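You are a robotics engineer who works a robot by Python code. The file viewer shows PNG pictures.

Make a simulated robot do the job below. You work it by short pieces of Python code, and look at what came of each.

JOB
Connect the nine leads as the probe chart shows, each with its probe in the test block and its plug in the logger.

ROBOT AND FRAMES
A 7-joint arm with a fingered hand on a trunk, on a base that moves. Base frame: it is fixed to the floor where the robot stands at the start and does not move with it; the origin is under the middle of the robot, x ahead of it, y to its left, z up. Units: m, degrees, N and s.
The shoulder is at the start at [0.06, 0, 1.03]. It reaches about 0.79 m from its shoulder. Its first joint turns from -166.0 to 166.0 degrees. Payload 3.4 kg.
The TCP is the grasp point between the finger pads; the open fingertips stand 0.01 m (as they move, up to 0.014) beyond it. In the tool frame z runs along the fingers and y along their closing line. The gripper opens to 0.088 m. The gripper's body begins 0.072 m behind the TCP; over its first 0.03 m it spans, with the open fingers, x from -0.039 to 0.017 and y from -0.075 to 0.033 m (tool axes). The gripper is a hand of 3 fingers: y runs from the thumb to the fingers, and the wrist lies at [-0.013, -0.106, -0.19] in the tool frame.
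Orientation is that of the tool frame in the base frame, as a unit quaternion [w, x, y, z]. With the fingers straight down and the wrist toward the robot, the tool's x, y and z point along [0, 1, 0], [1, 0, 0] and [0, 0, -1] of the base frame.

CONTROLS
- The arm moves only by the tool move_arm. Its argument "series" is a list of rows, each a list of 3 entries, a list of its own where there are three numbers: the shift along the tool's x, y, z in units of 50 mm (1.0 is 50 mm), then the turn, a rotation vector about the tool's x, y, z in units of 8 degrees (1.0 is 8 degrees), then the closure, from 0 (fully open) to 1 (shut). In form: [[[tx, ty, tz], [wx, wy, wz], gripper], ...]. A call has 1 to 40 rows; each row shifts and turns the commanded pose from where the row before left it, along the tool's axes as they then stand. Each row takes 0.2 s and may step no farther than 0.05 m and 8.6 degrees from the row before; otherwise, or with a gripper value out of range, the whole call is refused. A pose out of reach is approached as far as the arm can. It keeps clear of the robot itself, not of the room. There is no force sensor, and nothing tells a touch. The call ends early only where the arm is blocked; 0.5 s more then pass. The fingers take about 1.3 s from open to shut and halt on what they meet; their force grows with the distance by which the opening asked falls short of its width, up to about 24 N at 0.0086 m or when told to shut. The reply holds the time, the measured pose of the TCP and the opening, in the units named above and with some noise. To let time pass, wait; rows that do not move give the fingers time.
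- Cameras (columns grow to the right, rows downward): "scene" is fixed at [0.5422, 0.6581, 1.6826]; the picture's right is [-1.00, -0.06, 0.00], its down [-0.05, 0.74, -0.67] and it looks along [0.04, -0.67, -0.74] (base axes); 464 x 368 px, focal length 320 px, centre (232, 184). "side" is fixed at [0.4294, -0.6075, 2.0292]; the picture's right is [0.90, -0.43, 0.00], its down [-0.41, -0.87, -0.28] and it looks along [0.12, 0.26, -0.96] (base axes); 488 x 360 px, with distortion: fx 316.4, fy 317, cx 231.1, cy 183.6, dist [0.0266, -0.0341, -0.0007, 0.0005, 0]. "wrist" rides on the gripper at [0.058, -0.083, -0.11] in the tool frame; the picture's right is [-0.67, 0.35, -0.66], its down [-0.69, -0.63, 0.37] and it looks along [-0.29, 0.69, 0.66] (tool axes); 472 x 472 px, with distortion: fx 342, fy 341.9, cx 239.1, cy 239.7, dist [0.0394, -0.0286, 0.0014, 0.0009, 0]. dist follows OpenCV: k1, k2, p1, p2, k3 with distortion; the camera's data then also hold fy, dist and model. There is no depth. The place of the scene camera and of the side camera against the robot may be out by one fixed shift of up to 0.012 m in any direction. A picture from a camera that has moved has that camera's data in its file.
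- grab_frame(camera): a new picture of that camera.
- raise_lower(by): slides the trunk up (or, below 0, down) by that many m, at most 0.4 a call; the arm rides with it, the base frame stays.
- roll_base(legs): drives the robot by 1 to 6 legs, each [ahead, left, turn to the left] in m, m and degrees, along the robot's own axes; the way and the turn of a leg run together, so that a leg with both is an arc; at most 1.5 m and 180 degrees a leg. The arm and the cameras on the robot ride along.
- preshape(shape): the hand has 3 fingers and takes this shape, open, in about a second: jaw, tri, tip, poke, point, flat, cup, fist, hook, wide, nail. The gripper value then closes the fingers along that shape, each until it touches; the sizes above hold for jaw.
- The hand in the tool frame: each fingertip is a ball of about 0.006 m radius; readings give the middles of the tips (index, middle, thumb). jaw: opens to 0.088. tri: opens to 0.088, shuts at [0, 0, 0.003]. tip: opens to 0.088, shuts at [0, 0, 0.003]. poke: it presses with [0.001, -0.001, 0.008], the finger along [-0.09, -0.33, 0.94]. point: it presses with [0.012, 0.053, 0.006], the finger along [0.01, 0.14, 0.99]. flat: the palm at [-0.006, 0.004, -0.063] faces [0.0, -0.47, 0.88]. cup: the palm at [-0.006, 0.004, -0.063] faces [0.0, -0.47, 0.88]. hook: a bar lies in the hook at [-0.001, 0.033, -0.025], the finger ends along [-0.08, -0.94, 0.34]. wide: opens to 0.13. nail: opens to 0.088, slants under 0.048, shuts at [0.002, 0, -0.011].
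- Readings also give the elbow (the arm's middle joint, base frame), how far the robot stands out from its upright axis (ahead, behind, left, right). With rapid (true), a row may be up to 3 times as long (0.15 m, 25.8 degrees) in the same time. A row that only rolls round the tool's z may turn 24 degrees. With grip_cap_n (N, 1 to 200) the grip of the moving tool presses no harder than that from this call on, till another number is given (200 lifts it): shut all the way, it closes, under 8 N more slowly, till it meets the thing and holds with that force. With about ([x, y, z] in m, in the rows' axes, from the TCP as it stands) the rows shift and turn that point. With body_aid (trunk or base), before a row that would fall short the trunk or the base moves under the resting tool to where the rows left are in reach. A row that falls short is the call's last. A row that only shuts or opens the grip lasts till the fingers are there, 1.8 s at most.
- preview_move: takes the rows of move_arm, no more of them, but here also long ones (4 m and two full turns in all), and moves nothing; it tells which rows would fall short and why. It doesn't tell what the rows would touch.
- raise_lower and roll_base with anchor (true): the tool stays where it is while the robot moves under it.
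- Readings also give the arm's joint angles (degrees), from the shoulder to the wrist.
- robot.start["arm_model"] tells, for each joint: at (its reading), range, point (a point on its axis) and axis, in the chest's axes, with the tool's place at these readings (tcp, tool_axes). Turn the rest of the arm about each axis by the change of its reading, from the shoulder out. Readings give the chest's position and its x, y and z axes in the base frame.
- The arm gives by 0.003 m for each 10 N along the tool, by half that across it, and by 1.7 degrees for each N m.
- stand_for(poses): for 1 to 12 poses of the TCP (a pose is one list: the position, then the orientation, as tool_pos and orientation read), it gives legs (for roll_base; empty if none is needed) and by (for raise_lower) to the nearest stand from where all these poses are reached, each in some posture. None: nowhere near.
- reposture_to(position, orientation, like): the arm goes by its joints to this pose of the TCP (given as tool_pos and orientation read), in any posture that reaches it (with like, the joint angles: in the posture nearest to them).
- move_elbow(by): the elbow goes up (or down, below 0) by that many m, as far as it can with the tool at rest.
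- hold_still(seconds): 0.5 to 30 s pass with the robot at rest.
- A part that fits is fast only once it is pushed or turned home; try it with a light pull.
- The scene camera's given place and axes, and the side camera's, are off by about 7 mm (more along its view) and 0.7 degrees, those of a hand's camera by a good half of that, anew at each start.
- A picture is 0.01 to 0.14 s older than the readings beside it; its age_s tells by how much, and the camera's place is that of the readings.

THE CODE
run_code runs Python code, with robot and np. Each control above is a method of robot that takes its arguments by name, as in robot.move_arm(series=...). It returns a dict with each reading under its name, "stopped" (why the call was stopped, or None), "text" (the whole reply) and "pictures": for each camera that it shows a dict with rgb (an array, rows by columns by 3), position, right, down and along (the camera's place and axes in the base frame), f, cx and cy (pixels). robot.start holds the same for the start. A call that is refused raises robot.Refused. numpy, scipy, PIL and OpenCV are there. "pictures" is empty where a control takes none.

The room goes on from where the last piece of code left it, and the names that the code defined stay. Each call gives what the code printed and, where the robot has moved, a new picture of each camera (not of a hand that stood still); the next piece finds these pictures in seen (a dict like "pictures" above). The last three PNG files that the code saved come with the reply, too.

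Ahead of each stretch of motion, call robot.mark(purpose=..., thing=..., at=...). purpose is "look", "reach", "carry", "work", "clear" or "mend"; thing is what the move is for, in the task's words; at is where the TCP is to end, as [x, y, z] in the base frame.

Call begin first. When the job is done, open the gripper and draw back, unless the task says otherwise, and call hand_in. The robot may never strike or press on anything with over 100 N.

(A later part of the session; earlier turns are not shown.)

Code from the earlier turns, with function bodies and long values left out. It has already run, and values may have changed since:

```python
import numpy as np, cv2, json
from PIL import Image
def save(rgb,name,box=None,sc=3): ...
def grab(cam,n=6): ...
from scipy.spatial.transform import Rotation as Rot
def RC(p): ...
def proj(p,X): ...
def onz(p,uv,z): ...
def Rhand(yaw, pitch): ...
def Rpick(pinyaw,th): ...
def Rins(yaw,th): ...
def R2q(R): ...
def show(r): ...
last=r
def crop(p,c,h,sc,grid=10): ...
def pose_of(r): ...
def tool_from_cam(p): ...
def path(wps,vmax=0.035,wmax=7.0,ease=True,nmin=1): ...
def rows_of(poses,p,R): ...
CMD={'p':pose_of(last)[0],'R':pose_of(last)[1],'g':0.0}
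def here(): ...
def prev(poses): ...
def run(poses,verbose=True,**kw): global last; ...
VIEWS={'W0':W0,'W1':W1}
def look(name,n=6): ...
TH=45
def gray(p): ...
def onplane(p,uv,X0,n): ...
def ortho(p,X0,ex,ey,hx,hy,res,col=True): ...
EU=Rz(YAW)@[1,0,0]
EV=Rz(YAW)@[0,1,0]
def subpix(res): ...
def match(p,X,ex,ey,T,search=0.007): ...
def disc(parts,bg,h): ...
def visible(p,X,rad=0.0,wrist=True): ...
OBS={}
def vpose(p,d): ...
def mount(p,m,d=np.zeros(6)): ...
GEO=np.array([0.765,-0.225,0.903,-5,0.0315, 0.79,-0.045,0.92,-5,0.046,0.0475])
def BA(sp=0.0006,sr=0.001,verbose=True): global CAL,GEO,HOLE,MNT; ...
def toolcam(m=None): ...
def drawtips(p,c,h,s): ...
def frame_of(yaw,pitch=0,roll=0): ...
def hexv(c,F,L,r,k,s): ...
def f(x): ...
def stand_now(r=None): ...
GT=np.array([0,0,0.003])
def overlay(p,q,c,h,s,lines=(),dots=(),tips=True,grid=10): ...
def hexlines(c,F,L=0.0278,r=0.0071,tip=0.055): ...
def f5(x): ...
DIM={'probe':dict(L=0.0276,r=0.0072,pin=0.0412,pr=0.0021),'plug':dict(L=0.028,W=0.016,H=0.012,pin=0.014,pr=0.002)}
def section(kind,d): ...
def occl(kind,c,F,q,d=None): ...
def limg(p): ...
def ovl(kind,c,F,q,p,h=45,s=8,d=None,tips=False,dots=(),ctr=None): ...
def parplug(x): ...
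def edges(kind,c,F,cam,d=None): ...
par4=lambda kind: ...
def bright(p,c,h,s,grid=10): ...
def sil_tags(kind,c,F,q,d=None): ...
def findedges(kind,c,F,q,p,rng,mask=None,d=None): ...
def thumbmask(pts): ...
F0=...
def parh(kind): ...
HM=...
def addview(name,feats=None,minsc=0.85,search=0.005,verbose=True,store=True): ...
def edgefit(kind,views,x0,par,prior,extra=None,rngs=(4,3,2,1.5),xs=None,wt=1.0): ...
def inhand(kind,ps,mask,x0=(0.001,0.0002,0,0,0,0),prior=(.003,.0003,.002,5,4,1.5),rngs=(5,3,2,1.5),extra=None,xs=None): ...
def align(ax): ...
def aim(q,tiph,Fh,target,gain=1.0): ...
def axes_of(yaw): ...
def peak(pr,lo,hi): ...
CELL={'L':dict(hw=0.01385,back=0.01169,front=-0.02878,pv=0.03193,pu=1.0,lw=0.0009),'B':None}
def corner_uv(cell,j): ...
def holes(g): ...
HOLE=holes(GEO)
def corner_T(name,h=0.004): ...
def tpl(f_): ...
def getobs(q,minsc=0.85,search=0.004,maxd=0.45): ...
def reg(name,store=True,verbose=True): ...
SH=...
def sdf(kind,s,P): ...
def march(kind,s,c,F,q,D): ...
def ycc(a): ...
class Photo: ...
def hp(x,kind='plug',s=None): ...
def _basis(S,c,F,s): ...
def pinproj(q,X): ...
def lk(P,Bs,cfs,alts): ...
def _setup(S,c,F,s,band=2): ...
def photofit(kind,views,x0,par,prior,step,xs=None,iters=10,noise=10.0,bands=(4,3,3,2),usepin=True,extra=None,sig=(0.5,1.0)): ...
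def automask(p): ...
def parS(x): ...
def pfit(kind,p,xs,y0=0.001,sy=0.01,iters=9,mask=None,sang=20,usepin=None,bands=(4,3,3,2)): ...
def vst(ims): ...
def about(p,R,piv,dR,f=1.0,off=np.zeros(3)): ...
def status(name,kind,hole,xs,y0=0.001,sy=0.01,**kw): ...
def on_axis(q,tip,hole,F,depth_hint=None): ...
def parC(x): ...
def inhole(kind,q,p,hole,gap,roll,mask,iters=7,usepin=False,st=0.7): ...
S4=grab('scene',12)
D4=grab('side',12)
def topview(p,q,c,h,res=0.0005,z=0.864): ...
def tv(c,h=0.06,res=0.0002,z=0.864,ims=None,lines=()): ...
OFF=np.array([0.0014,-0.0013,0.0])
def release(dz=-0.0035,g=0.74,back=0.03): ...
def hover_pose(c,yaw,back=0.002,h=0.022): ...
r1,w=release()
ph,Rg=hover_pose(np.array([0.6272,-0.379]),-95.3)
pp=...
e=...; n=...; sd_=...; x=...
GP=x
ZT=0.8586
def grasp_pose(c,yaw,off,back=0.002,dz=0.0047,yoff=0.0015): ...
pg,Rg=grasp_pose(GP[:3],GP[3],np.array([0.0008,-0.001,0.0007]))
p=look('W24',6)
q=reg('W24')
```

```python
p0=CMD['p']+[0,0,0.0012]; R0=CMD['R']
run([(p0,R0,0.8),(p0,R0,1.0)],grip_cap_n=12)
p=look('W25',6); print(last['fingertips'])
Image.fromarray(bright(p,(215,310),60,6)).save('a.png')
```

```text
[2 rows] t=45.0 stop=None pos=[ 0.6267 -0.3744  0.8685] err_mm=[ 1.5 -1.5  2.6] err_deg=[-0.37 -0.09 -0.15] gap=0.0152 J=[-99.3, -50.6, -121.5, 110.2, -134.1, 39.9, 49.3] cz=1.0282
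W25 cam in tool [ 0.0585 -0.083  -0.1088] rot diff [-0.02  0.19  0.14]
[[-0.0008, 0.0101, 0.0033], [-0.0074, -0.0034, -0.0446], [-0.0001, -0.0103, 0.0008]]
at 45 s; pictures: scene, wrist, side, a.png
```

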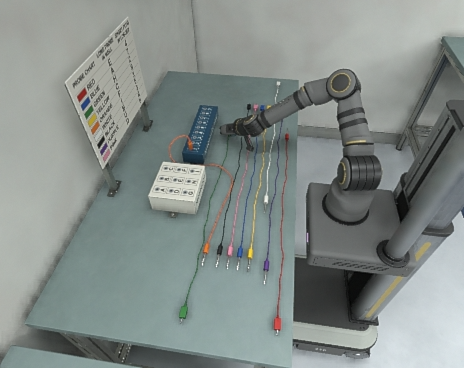

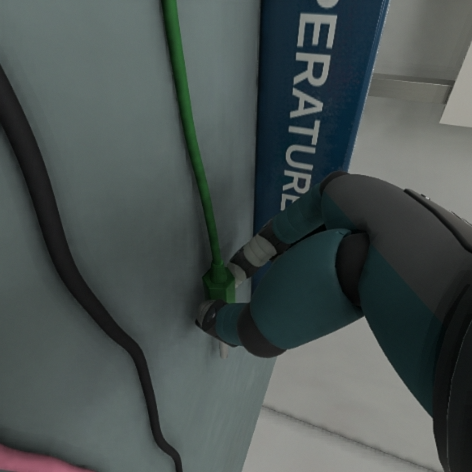

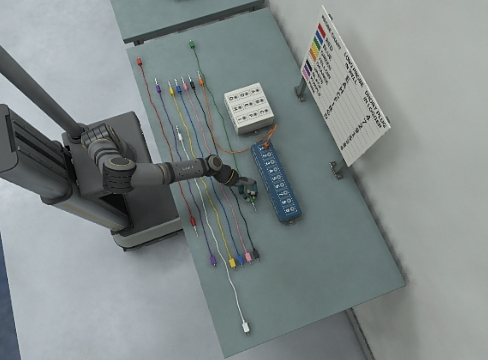

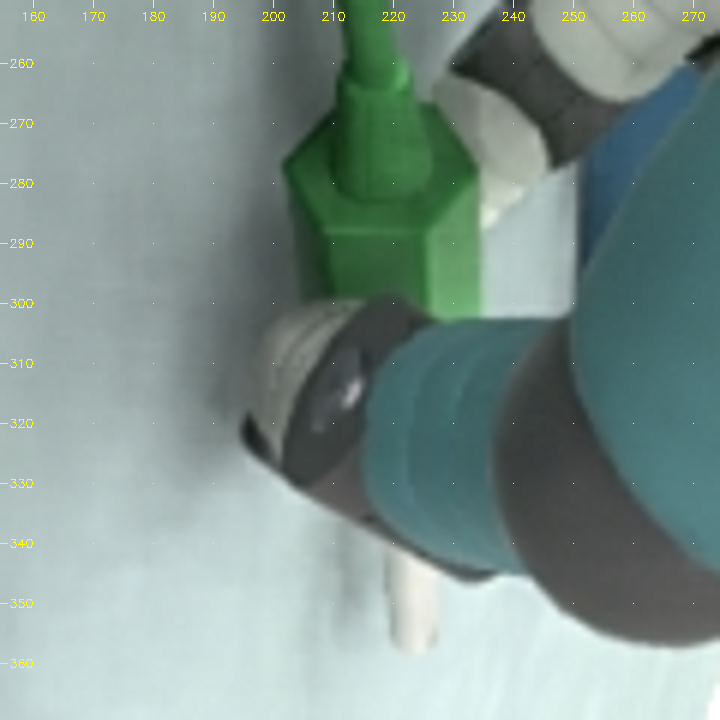

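```python
robot.mark(purpose='carry',thing='probe of the green lead',at=(HOLE['H']+[0,0,0.019]).round(3).tolist())
p0=CMD['p'].copy(); R0=CMD['R']
run([(p0+[0,0,0.007],R0,1),(p0+[0,0.002,0.019],R0,1),(p0+[0,0.008,0.038],R0,1)])
p=look('W26',8); print(last['fingertips'])
SH['probe'].update(L=0.0278,r=0.0072,r0=0.0039,r1=0.0024,Lr=0.0101,pin=0.0412,pr=0.0021)
x_,c_,F_,t_,P=pfit('probe',p,[0.002,0.003,-0.001,-8,0,0],0.002,0.003)
Image.fromarray(P.picture(*hp(x_,'probe'),5)).save('a.png')
```

```text
[3 rows] t=46.2 stop=None pos=[ 0.6261 -0.3673  0.9038] err_mm=[ 0.9 -2.4 -0.1] err_deg=[-0.03  0.08 -0.14] gap=0.0137 J=[-97.8, -43.8, -119.0, 111.4, -125.3, 37.2, 45.5] cz=1.0294
W26 cam in tool [ 0.0595 -0.0824 -0.1086] rot diff [ 0.   -0.02 -0.01]
[[-0.0008, 0.0101, 0.0033], [-0.0067, -0.0019, -0.0486], [0.0008, -0.0103, 0.002]]
mm [-1.8  0.5  0.3] deg [14.7  0.9 -0.6] sd [0.9 0.6 0.3] [0.9 0.2 0.4] rms 1.21 tip [53.3 -0.  -0.7]
at 46 s; pictures: scene, wrist, side, a.png
```

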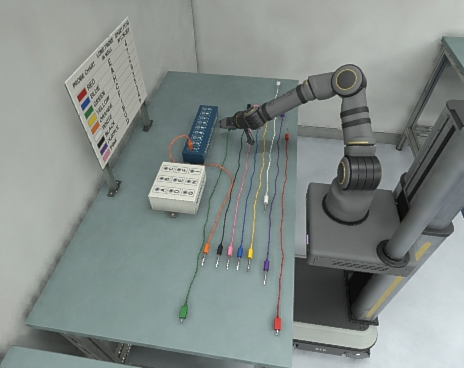

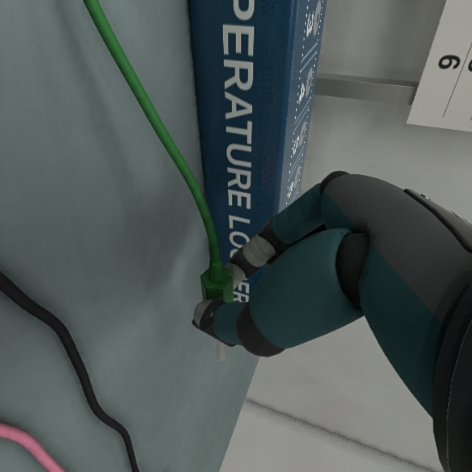

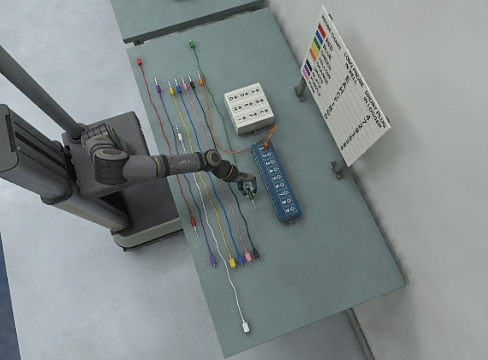

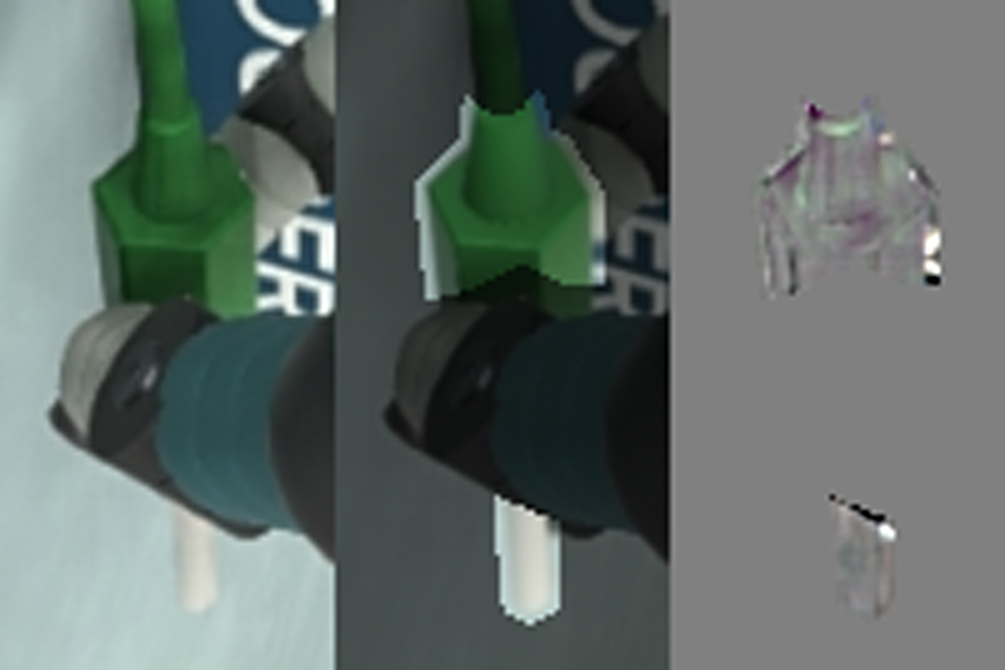

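```python
def hover_ins(hole,tip,Fh,yaw,h=0.022):
    Ri=Rins(yaw,TH); Ri=align(Ri@Fh[:,0])@Ri
    return HOLE[hole]+[0,0,h]-Ri@tip-OFF,Ri
for yw in(-20,-5,10):
    ph,Ri=hover_ins('H',t_,F_,yw)
    pp=path([here(),(np.array([0.63,-0.30,1.0]),Rhand(70,112),1),(np.array([0.68,-0.14,1.05]),Rhand(yw+25,65),1),(ph+[-0.004,-0.004,0.022],Ri,1),(ph,Ri,1)],vmax=0.028,wmax=6.5); print(yw,len(pp)); prev(pp)
```

```text
-20 24
every row is in reach
fingertips at the last pose, as now bent (base frame): [[0.738, -0.053, 1.004], [0.704, -0.026, 1.036], [0.745, -0.032, 1.005]]
-5 22
every row is in reach
fingertips at the last pose, as now bent (base frame): [[0.741, -0.053, 1.003], [0.701, -0.036, 1.036], [0.743, -0.031, 1.005]]
10 21
every row is in reach
fingertips at the last pose, as now bent (base frame): [[0.743, -0.053, 1.003], [0.701, -0.047, 1.036], [0.74, -0.031, 1.005]]
at 46 s; pictures: scene, wrist, side
```

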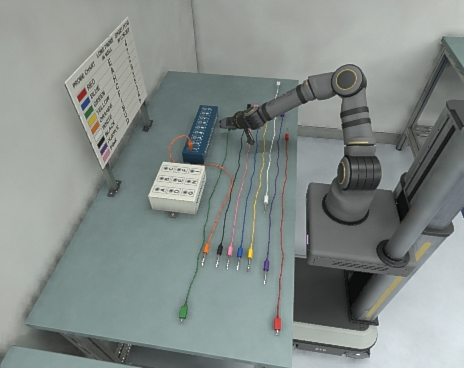

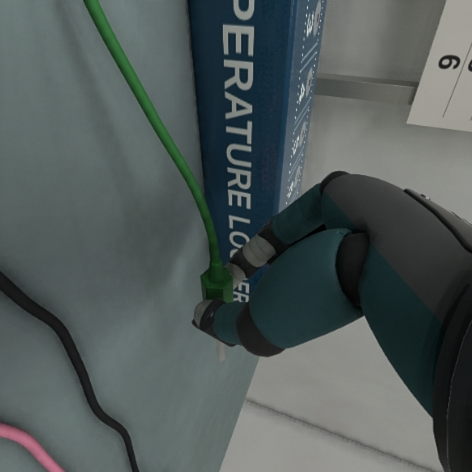

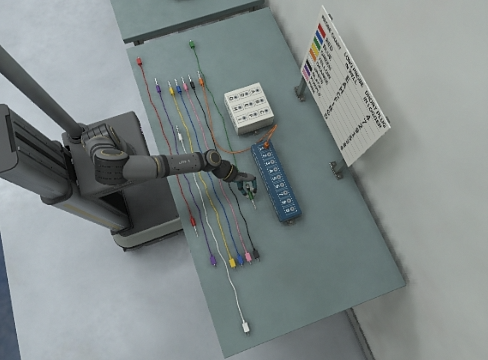

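```python
ph,Ri=hover_ins('H',t_,F_,-15)
pp=path([here(),(np.array([0.615,-0.29,0.99]),Rhand(62,112),1),(np.array([0.64,-0.13,1.035]),Rhand(15,68),1),(ph+[-0.012,0,0.02],Ri,1),(ph,Ri,1)],vmax=0.028,wmax=6.5); print(len(pp)); prev(pp); run(pp)
p=look('W27',10); q=reg('W27')
save(p['rgb'],'a.png',None,3)
Image.fromarray(ortho(q,HOLE['E'],-EV,-EU,0.09,0.09,0.00015)).save('b.png')
```

```text
23
every row is in reach
fingertips at the last pose, as now bent (base frame): [[0.739, -0.053, 1.003], [0.703, -0.029, 1.036], [0.745, -0.032, 1.005]]
[23 rows] t=51.8 stop=None pos=[ 0.7392 -0.0411  1.0041] err_mm=[ 0.4 -1.1 -1.9] err_deg=[ 0.02 -0.13  0.18] gap=0.0114 J=[-60.9, 33.1, -53.2, 97.2, -35.9, 49.3, 153.1] cz=1.0293
W27 cam in tool [ 0.059  -0.0833 -0.1091] rot diff [0.02 0.05 0.13]
W27 reg 10 feats {'c1': 0.63} d [ 1.9 -0.4 -0.5] [0.06 0.02 0.06] sd [0.2 0.1 0.3] tp-cmd [ 3.6 -1.6 -2.4]
at 52 s; pictures: scene, wrist, side, a.png, b.png
```

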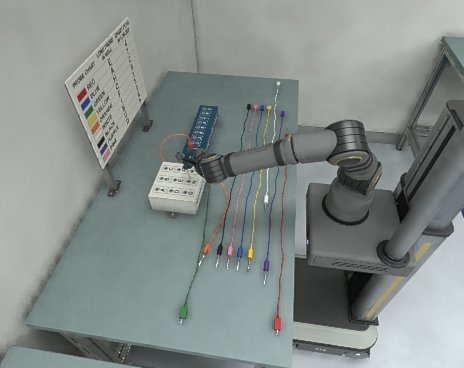

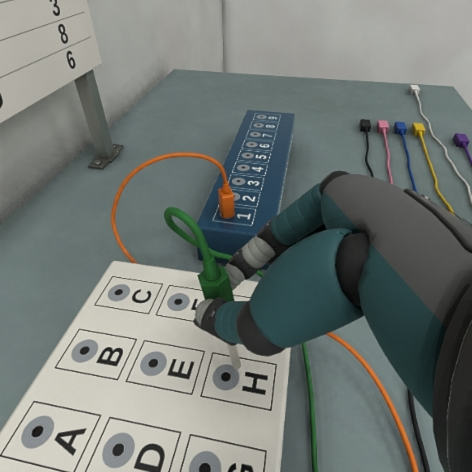

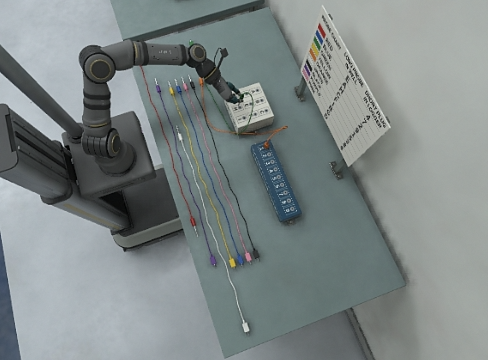

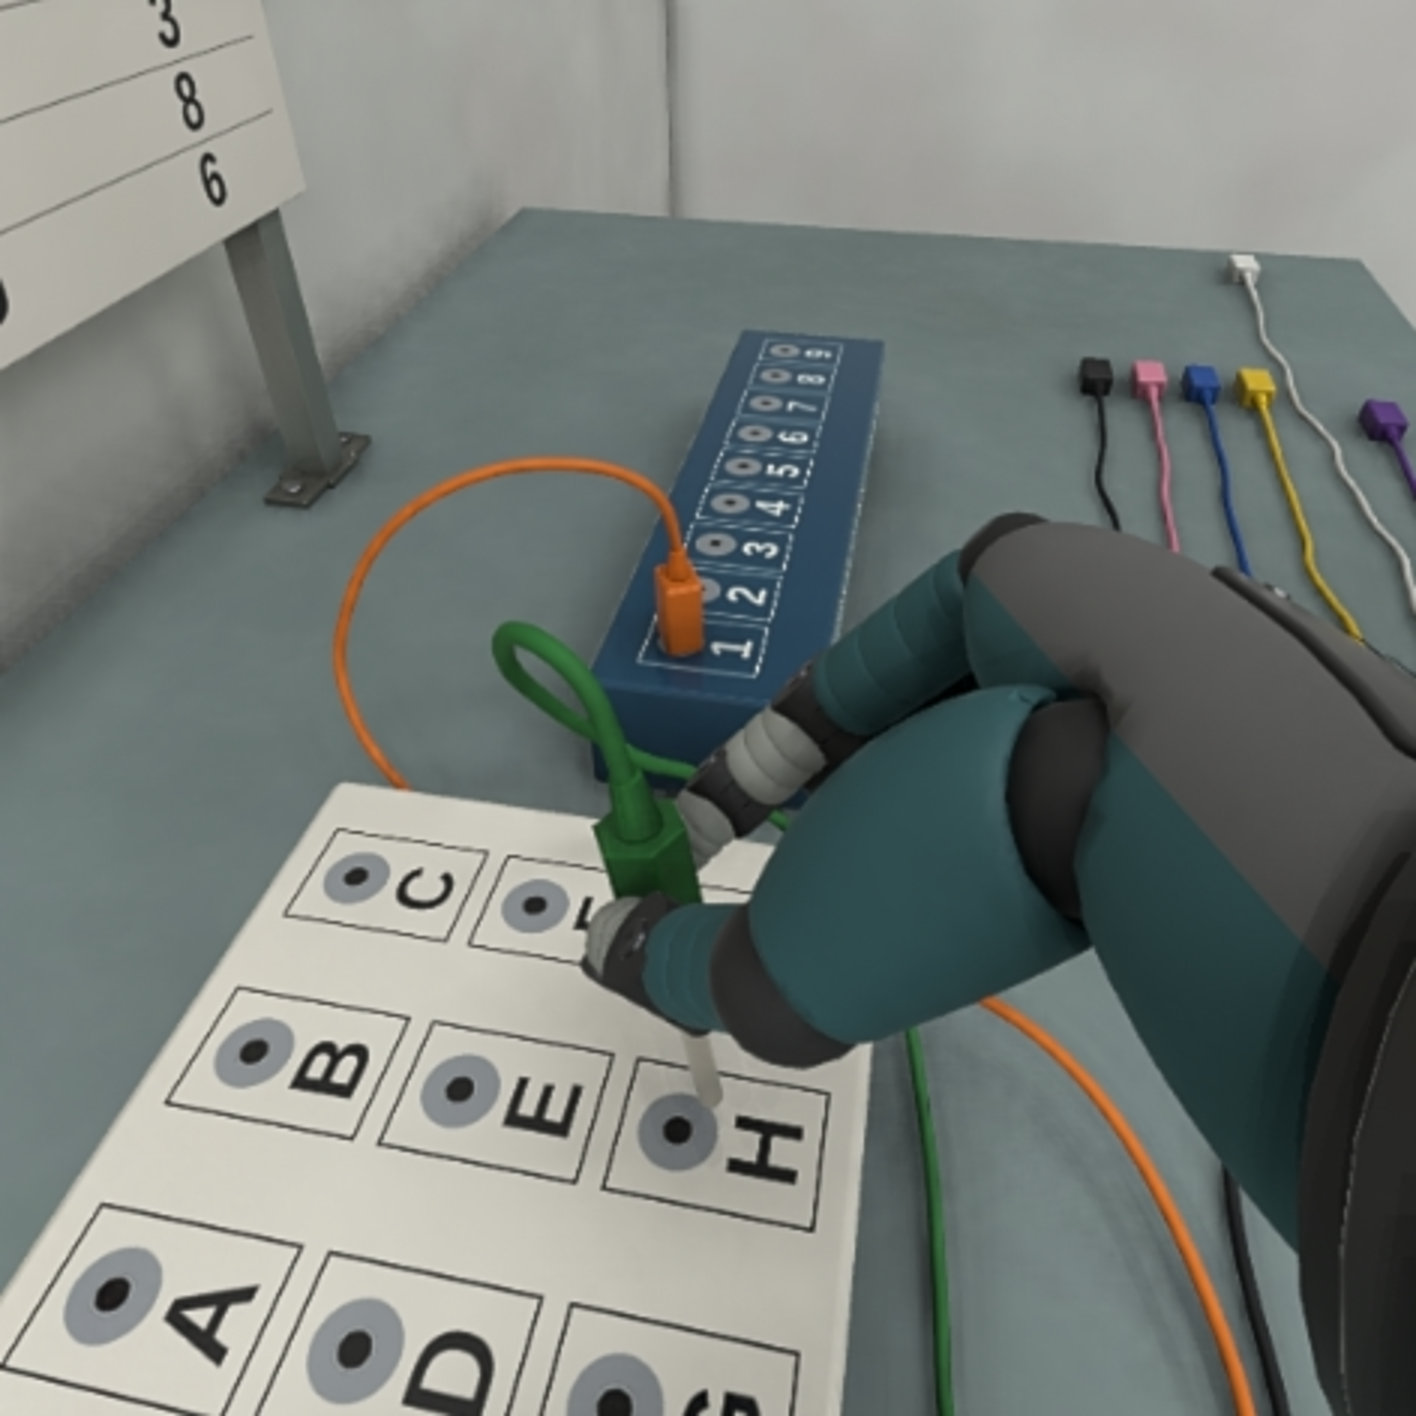

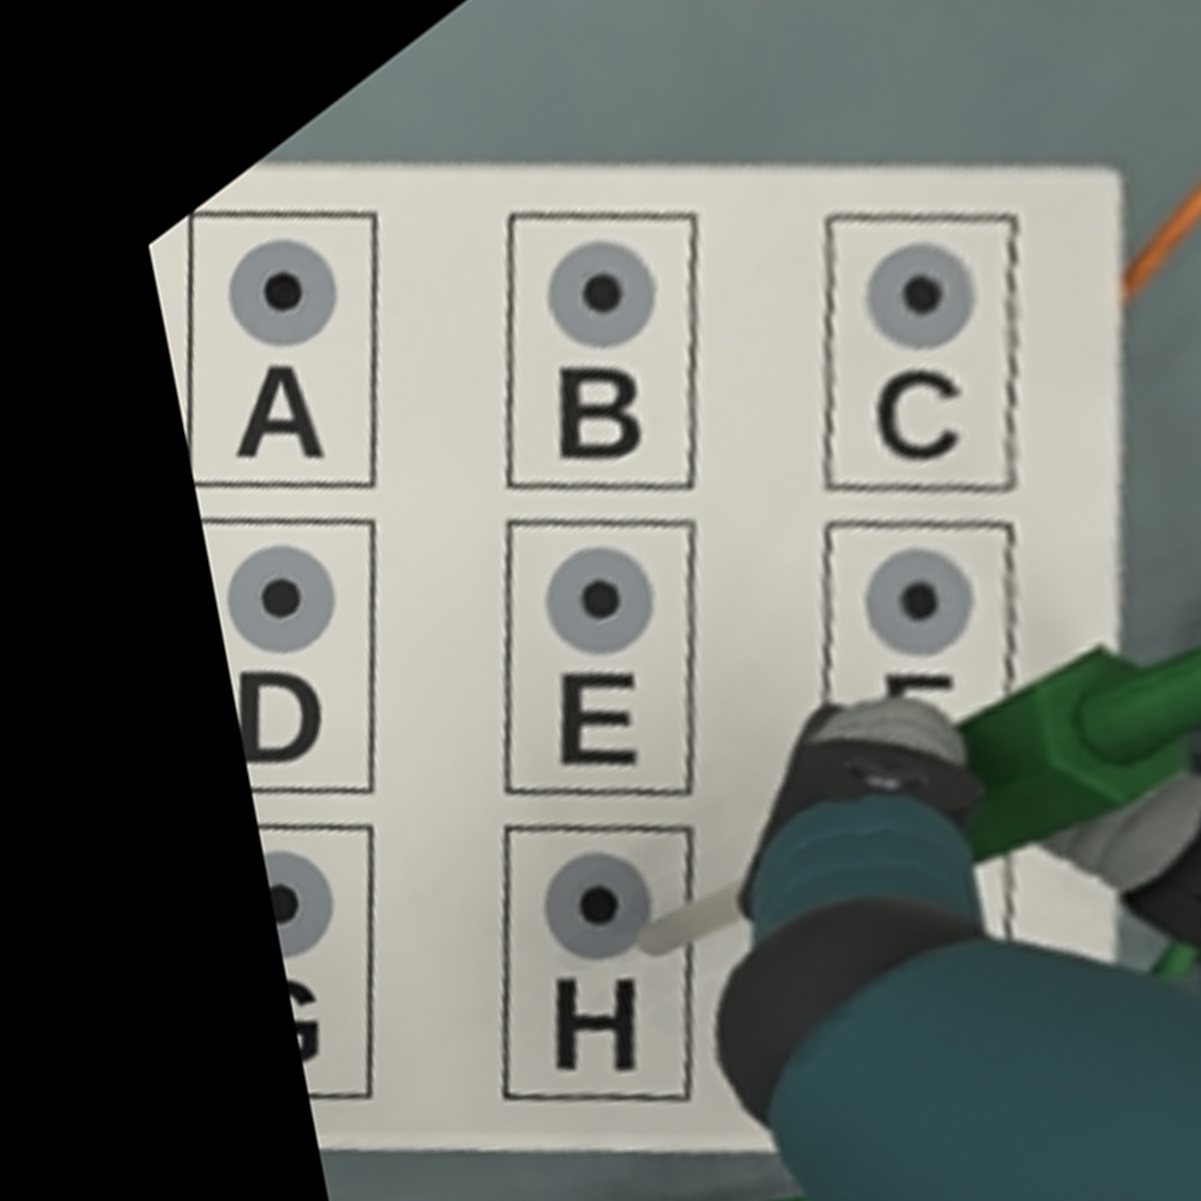

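```python
CELL['B']=dict(CELL['L'],pu=0.046,pv=0.0478); HOLE=holes(GEO)
TWELL=disc([(0.0081,130),(0.0028,25)],190,0.0105)
for k in('W13','W15','W16','W17','W18','W19','W21','W22','W24'):
    for key in [o for o in OBS if o[0]==k]: del OBS[key]
def visible(p,X,rad=0.0,wrist=True):
    uv=proj(p,X)[0]; Xc=(X-p['position'])@RC(p)
    if Xc[2]/np.linalg.norm(Xc)<0.65: return False
    m=rad*p['f']/Xc[2]*0.6+1; H,W=p['rgb'].shape[:2]
    if not(m<uv[0]<W-m and m<uv[1]<H-m): return False
    return (not wrist) or HM[int(uv[1]),int(uv[0])]==0
o=getobs(CAL['W27']); print(sorted(o))
for f_,v in o.items(): OBS['W27',f_]=v
BA(sp=0.001,sr=0.0015); q=reg('W27')
p=VIEWS['W27']
x_,c_,F_,t_,P=pfit('probe',p,[-0.001,0.001,-0.001,10,-9,0],0.0015,0.003,iters=12)
print('tip-hole',(q['tp']+q['tR']@t_-HOLE['H'])*1000,q['tR']@F_[:,0])
Image.fromarray(P.picture(*hp(x_,'probe'),5)).save('a.png')
```

```text
['3', '4', 'A', 'Ak1', 'Ak3', 'B', 'Bk0', 'Bk1', 'Bk2', 'Bk3', 'C', 'Ck2', 'Ck3', 'Dk1', 'Dk3', 'E', 'Ek0', 'Ek1', 'Ek2', 'Ek3', 'F', 'Fk0', 'Fk1', 'Gk1', 'Gk3', 'H', 'Hk0', 'Hk1', 'Hk2', 'Hk3', 'c0', 'c1']
GEO [ 0.7642 -0.226   0.9085 -5.2464  0.032   0.7869 -0.0456  0.9283 -5.2666  0.0461  0.0481] 
 sd [0.0007 0.0008 0.0008 0.0965 0.0001 0.0008 0.0009 0.0008 0.1169 0.0001 0.0001] 
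MNT [-0.5527 -5.639  -9.0957] [ 0.1751 -0.0114  0.0544] sd [0.4685 0.8388 0.8519] [0.0651 0.0645 0.0771] cost 25.28170721851024 468
D 18 rms 0.05 [ 5.6  2.2 -2.3] [ 0.02 -0.29  0.05]
S 18 rms 0.05 [ 8.3  3.2 10.1] [-0.24 -0.47 -0.14]
W0 25 rms 0.05 [ 0.4 -0.8  0.5] [-0.01 -0.02 -0.04]
W1 24 rms 0.04 [0.6 0.  0.3] [-0.05 -0.02  0.03]
W11 9 rms 0.08 [0.5 0.7 0.4] [-0.02 -0.02  0.02]
W12 6 rms 0.07 [-0.6 -0.6 -0.2] [ 0.04 -0.06 -0.01]
W14 5 rms 0.09 [ 0.5 -0.4  0.8] [-0.03 -0.01  0.03]
W2 18 rms 0.06 [-0.3 -0.7  0. ] [ 0.04  0.01 -0.07]
W20 5 rms 0.07 [-0.3  0.5 -0.1] [-0.01  0.01  0.02]
W23 4 rms 0.05 [-0.6  0.5  0.4] [ 0.01 -0.   -0.  ]
W27 32 rms 0.12 [ 1.1  0.1 -0.5] [0.02 0.05 0.01]
W3 6 rms 0.05 [-0.7  0.1 -0. ] [-0.   -0.01  0.01]
W4 3 rms 0.07 [-0.4 -1.  -0.6] [-0.01  0.01  0.  ]
W5 2 rms 0.06 [-0.3  0.4 -0.8] [-0.01  0.01  0.  ]
W6 4 rms 0.04 [ 0.1  1.  -0.3] [ 0.01  0.   -0.  ]
W27 reg 32 feats {} d [ 1.1  0.1 -0.5] [0.02 0.05 0.01] sd [0.1 0.1 0.2] tp-cmd [ 2.9 -1.1 -2.4]
mm [-0.9  0.9  0.4] deg [ 19.4 -10.2  -1.1] sd [0.9 0.6 0.3] [0.8 0.2 0.3] rms 1.37 tip [53.3 -1.8  9.8]
tip-hole [-7.2783  3.6907 20.0276] [-0.1675  0.0879 -0.9819]
at 52 s; pictures: a.png
```

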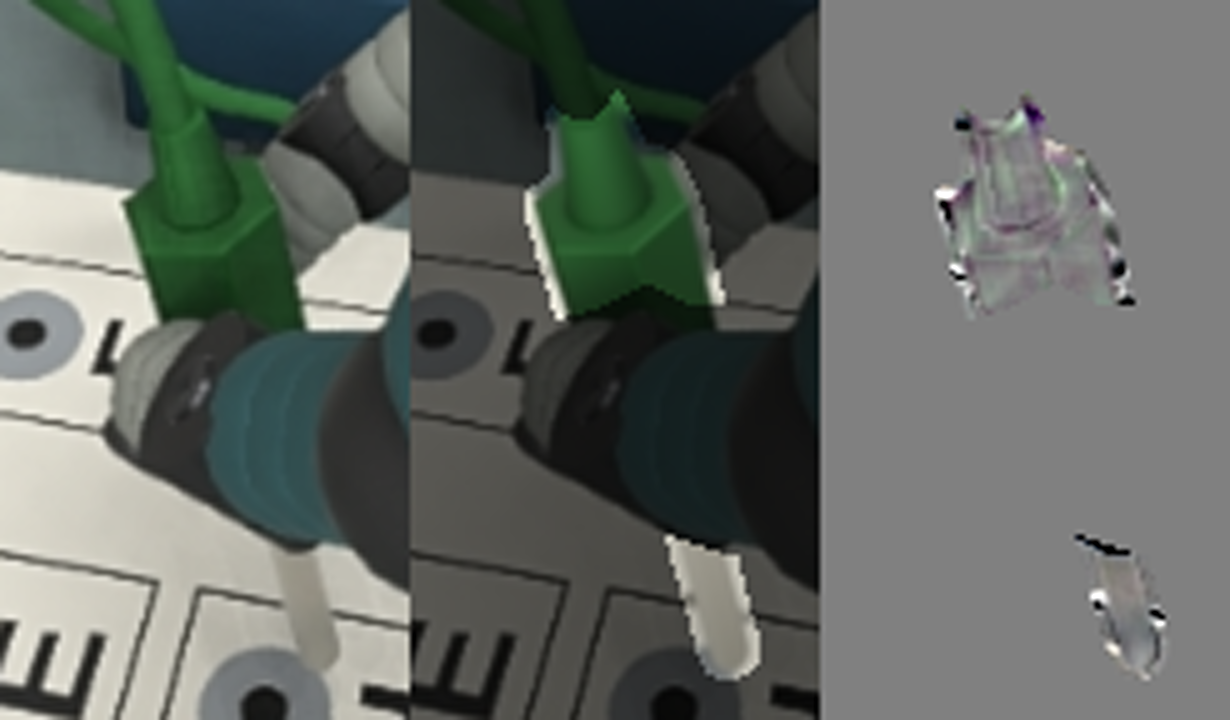

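```python
def aim(q,tiph,Fh,target,gain=1.0,lag=np.zeros(3)):
    dR=Rot.from_rotvec(gain*Rot.from_matrix(align(q['tR']@Fh[:,0])).as_rotvec()).as_matrix()
    pa=target-dR@q['tR']@tiph
    return CMD['p']+(pa-q['tp'])-lag, dR@CMD['R']
pn,Rn=aim(q,t_,F_,HOLE['H']+[0,0,0.003],lag=np.array([-0.0007,0,0.002])); print(pn-CMD['p'])
pp=path([here(),(pn+[0,0,0.008],Rn,1),(pn,Rn,1)],vmax=0.008,wmax=5); prev(pp); run(pp)
q,x_,c_,F_,t_=status('W28','probe','H',x_,0.001,0.0007)
Image.fromarray(bright(VIEWS['W28'],(228,345),35,12)).save('b.png')
```

```text
[-0.0014  0.0012 -0.0184]
every row is in reach
fingertips at the last pose, as now bent (base frame): [[0.738, -0.052, 0.986], [0.697, -0.026, 1.01], [0.743, -0.031, 0.986]]
[5 rows] t=53.2 stop=None pos=[ 0.738  -0.041   0.9882] err_mm=[ 0.6 -2.2  0.6] err_deg=[-0.14 -0.13  0.05] gap=0.0115 J=[-71.4, 43.4, -63.5, 104.6, -39.4, 39.7, 169.6] cz=1.0294
W28 cam in tool [ 0.057  -0.0818 -0.109 ] rot diff [-0.09 -0.06  0.09]
W28 reg 33 feats {'c3': 0.53, 'Ck3': 0.56, 'H': 0.57} d [1.4 1.3 0.9] [-0.14  0.08  0.04] sd [0.1 0.1 0.2] tp-cmd [ 2.2 -2.   0. ]
mm [-1.1  0.9  0.4] deg [20.2 -9.7 -1. ] sd [0.6 0.4 0.2] [0.7 0.2 0.2] rms 1.36 tip [53.2 -1.6  9.3]
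 tip-hole mm [ 0.5 -1.3  3.6] axis [ 0.007 -0.008 -1.   ] roll dir [-0.58 -0.82  0.  ]
at 53 s; pictures: scene, wrist, side, a.png, b.png
```

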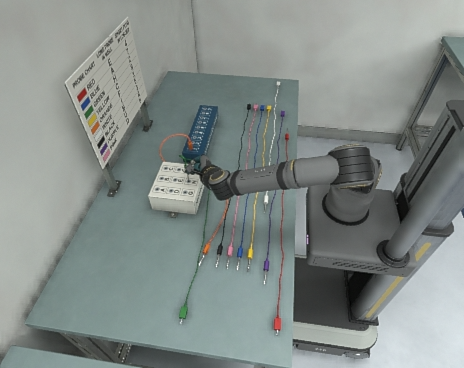

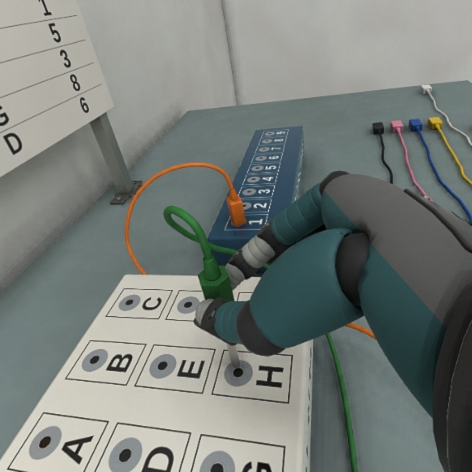

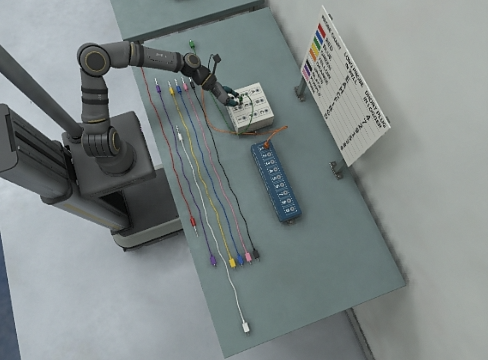

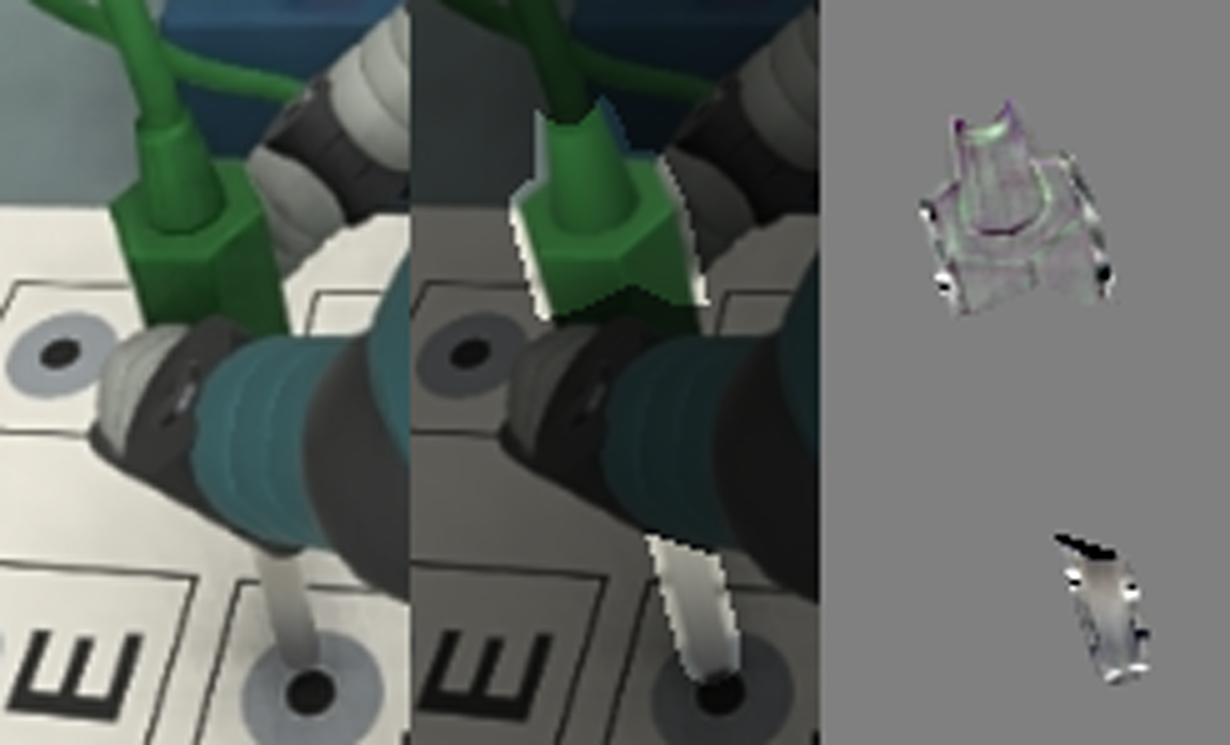

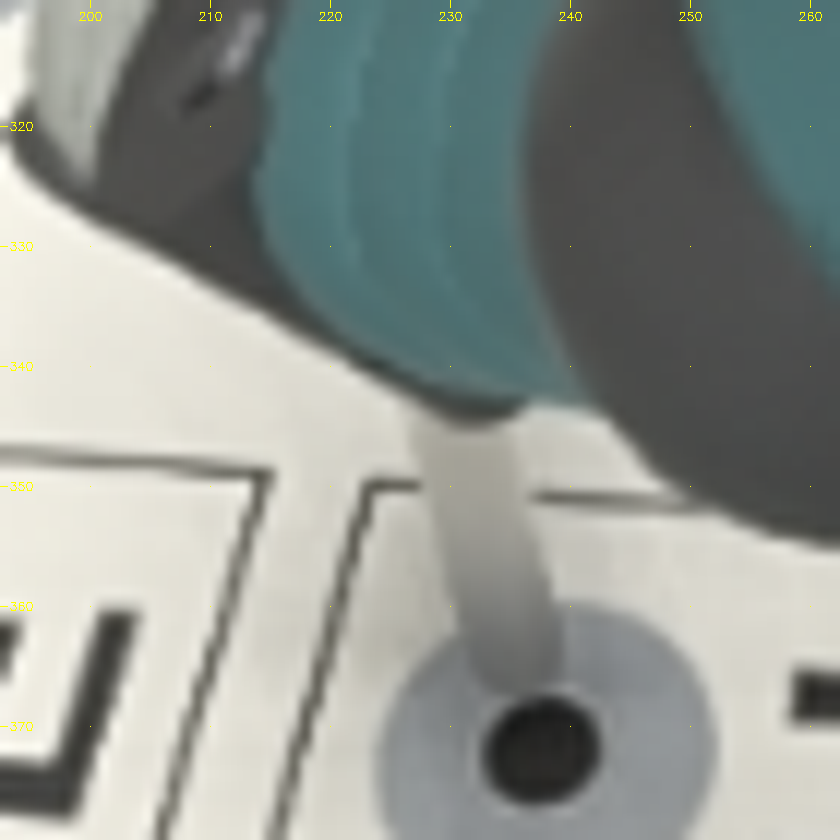

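```python
robot.mark(purpose='work',thing='probe of the green lead into well H',at=(CMD['p']+[0,0,-0.046]).round(3).tolist())
p0=CMD['p']+[-0.0005,0.0014,0]; R0=CMD['R']
prev([(p0+[0,0,-0.01*k],R0,1) for k in range(1,6)])
run([(p0+[0,0,-0.001],R0,1),(p0+[0,0,-0.004],R0,1),(p0+[0,0,-0.008],R0,1)])
p=look('W29',8); q=reg('W29')
x_,c_,F_,t_,P=pfit('probe',p,x_,0.001,0.0005,usepin=False,sang=3,iters=6)
print('tip-hole',(q['tp']+q['tR']@t_-HOLE['H'])*1000,q['tR']@F_[:,0])
Image.fromarray(np.hstack([bright(VIEWS['W28'],(222,320),65,6),bright(p,(222,320),65,6)])).save('a.png')
```

```text
every row is in reach
fingertips at the last pose, as now bent (base frame): [[0.737, -0.05, 0.936], [0.697, -0.025, 0.959], [0.743, -0.03, 0.936]]
[3 rows] t=54.4 stop=None pos=[ 0.7387 -0.0381  0.9808] err_mm=[ 1.8 -0.7  1.2] err_deg=[-0.14 -0.13  0.05] gap=0.0089 J=[-73.2, 47.6, -66.4, 104.6, -33.3, 37.6, 166.7] cz=1.0301
W29 cam in tool [ 0.0585 -0.0826 -0.1106] rot diff [ 0.04 -0.04  0.02]
W29 reg 33 feats {'c3': 0.53, 'F': 0.5, 'H': 0.49} d [ 1.1 -0.  -0.9] [-0.04  0.07  0.  ] sd [0.1 0.1 0.2] tp-cmd [ 2.8 -1.1  1.2]
mm [-4.5  0.5  0.8] deg [24.7 -9.9  0.1] sd [0.6 0.4 0.3] [0.8 1.1 1.1] rms 1.67 tip [49.8 -1.4 10. ]
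tip-hole [-0.7183  1.2643  0.0082] [-0.0012 -0.0188 -0.9998]
at 54 s; pictures: scene, wrist, side, a.png
```

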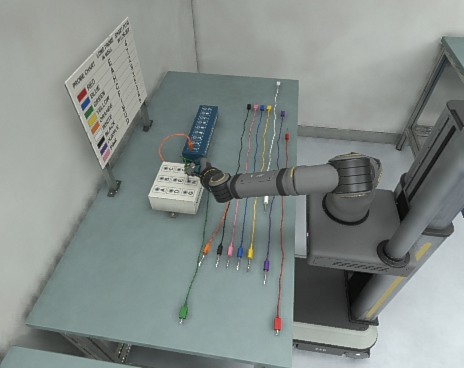

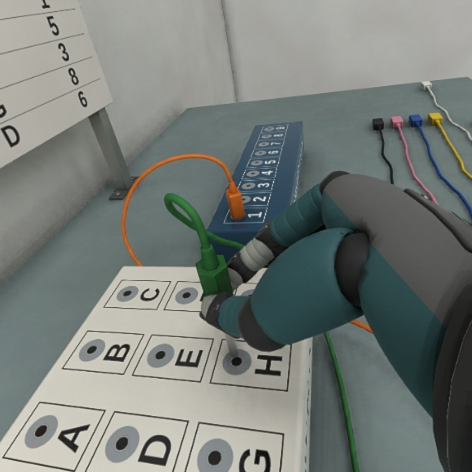

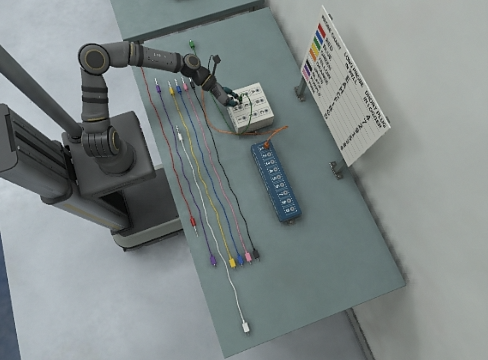

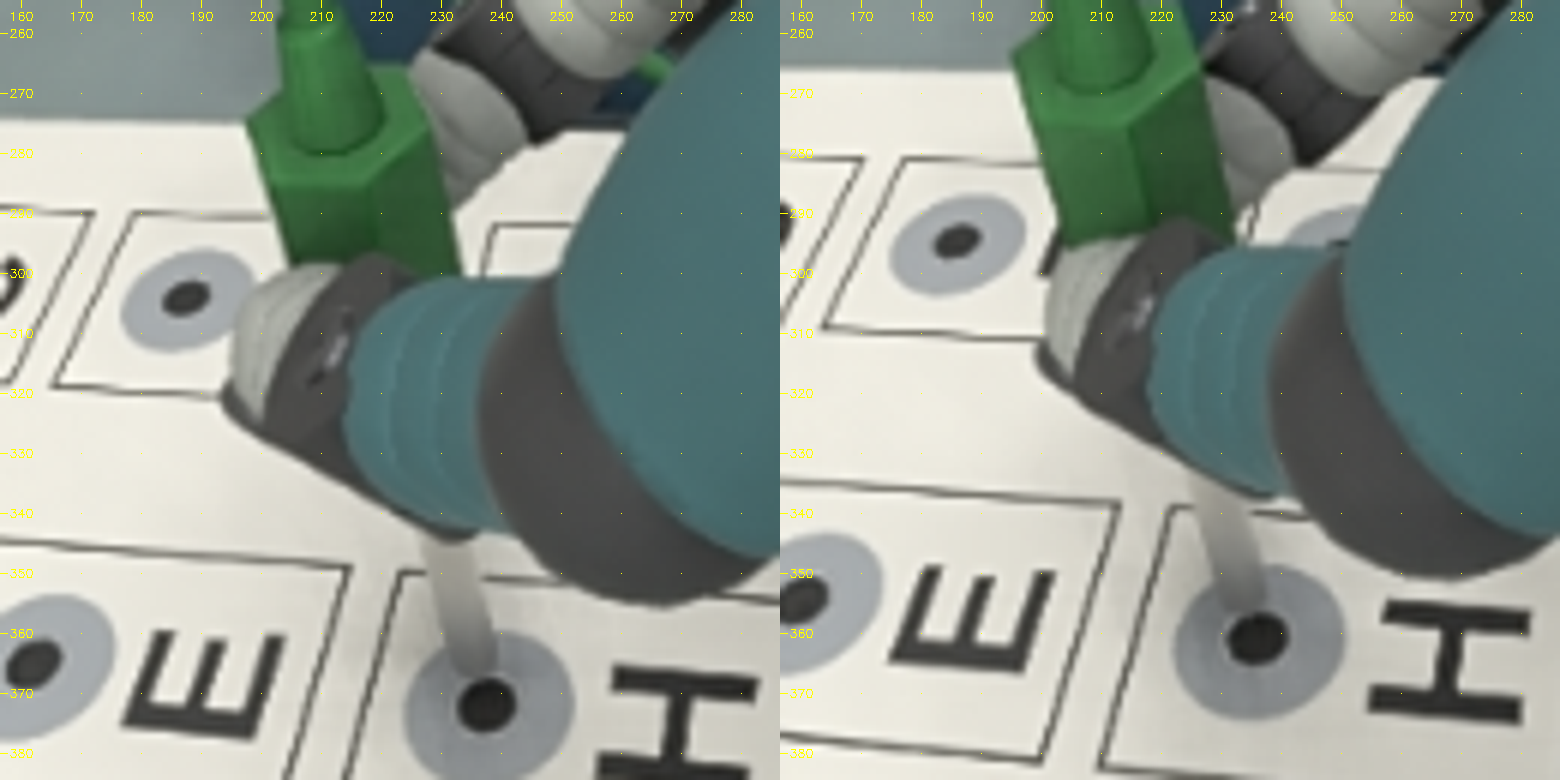

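```python
p=VIEWS['W29']; q=CAL['W29']
m29=thumbmask([(198,322),(198,309),(201,298),(204,293.5),(215,292),(221,289),(226,290),(231,293.5),(247,293),(250,280),(300,230),(472,230),(472,472),(290,356),(250,352),(240,341),(234,340),(222,335),(208,326)])
for sy in(0.0005,0.01):
    x_,c_,F_,t_,P=pfit('probe',p,[-0.0075,0.001,0.0,25,-10,-1],0.001,sy,mask=m29,iters=12)
    print('tip-hole',(q['tp']+q['tR']@t_-HOLE['H'])*1000,q['tR']@F_[:,0])
Image.fromarray(P.picture(*hp(x_,'probe'),5)).save('a.png')
print('ray hit',(onz(q,[(233.8,356.5)],HOLE['H'][2])-HOLE['H'])*1000)
S5=grab('scene',24); D5=grab('side',24)
cw=q['tp']+q['tR']@c_; Fw=q['tR']@F_
Image.fromarray(np.vstack([np.hstack([ovl('probe',cw,Fw,CAL['S'],S5,16,20),ovl('probe',cw,Fw,CAL['D'],D5,16,20)]),np.hstack([bright(S5,proj(CAL['S'],cw+Fw[:,0]*0.0124)[0],16,20,0),bright(D5,proj(CAL['D'],cw+Fw[:,0]*0.0124)[0],16,20,0)])])).save('b.png')
```

```text
mm [-8.   0.1  0.4] deg [ 24.  -11.1  -1.8] sd [0.4 0.3 0.2] [0.5 0.2 0.1] rms 1.43 tip [46.  -3.7 10.3]
tip-hole [-1.0315  3.8934  3.5551] [-0.0055  0.018  -0.9998]
mm [-9.3 -0.8  0.9] deg [ 23.9 -10.7  -1.5] sd [0.6 0.4 0.2] [0.6 0.2 0.2] rms 1.43 tip [44.8 -4.3 10.6]
tip-hole [-1.3153  4.6705  4.6929] [-0.0029  0.0108 -0.9999]
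ray hit [[ 1.7986 -2.9745  0.    ]]
at 54 s; pictures: a.png, b.png
```

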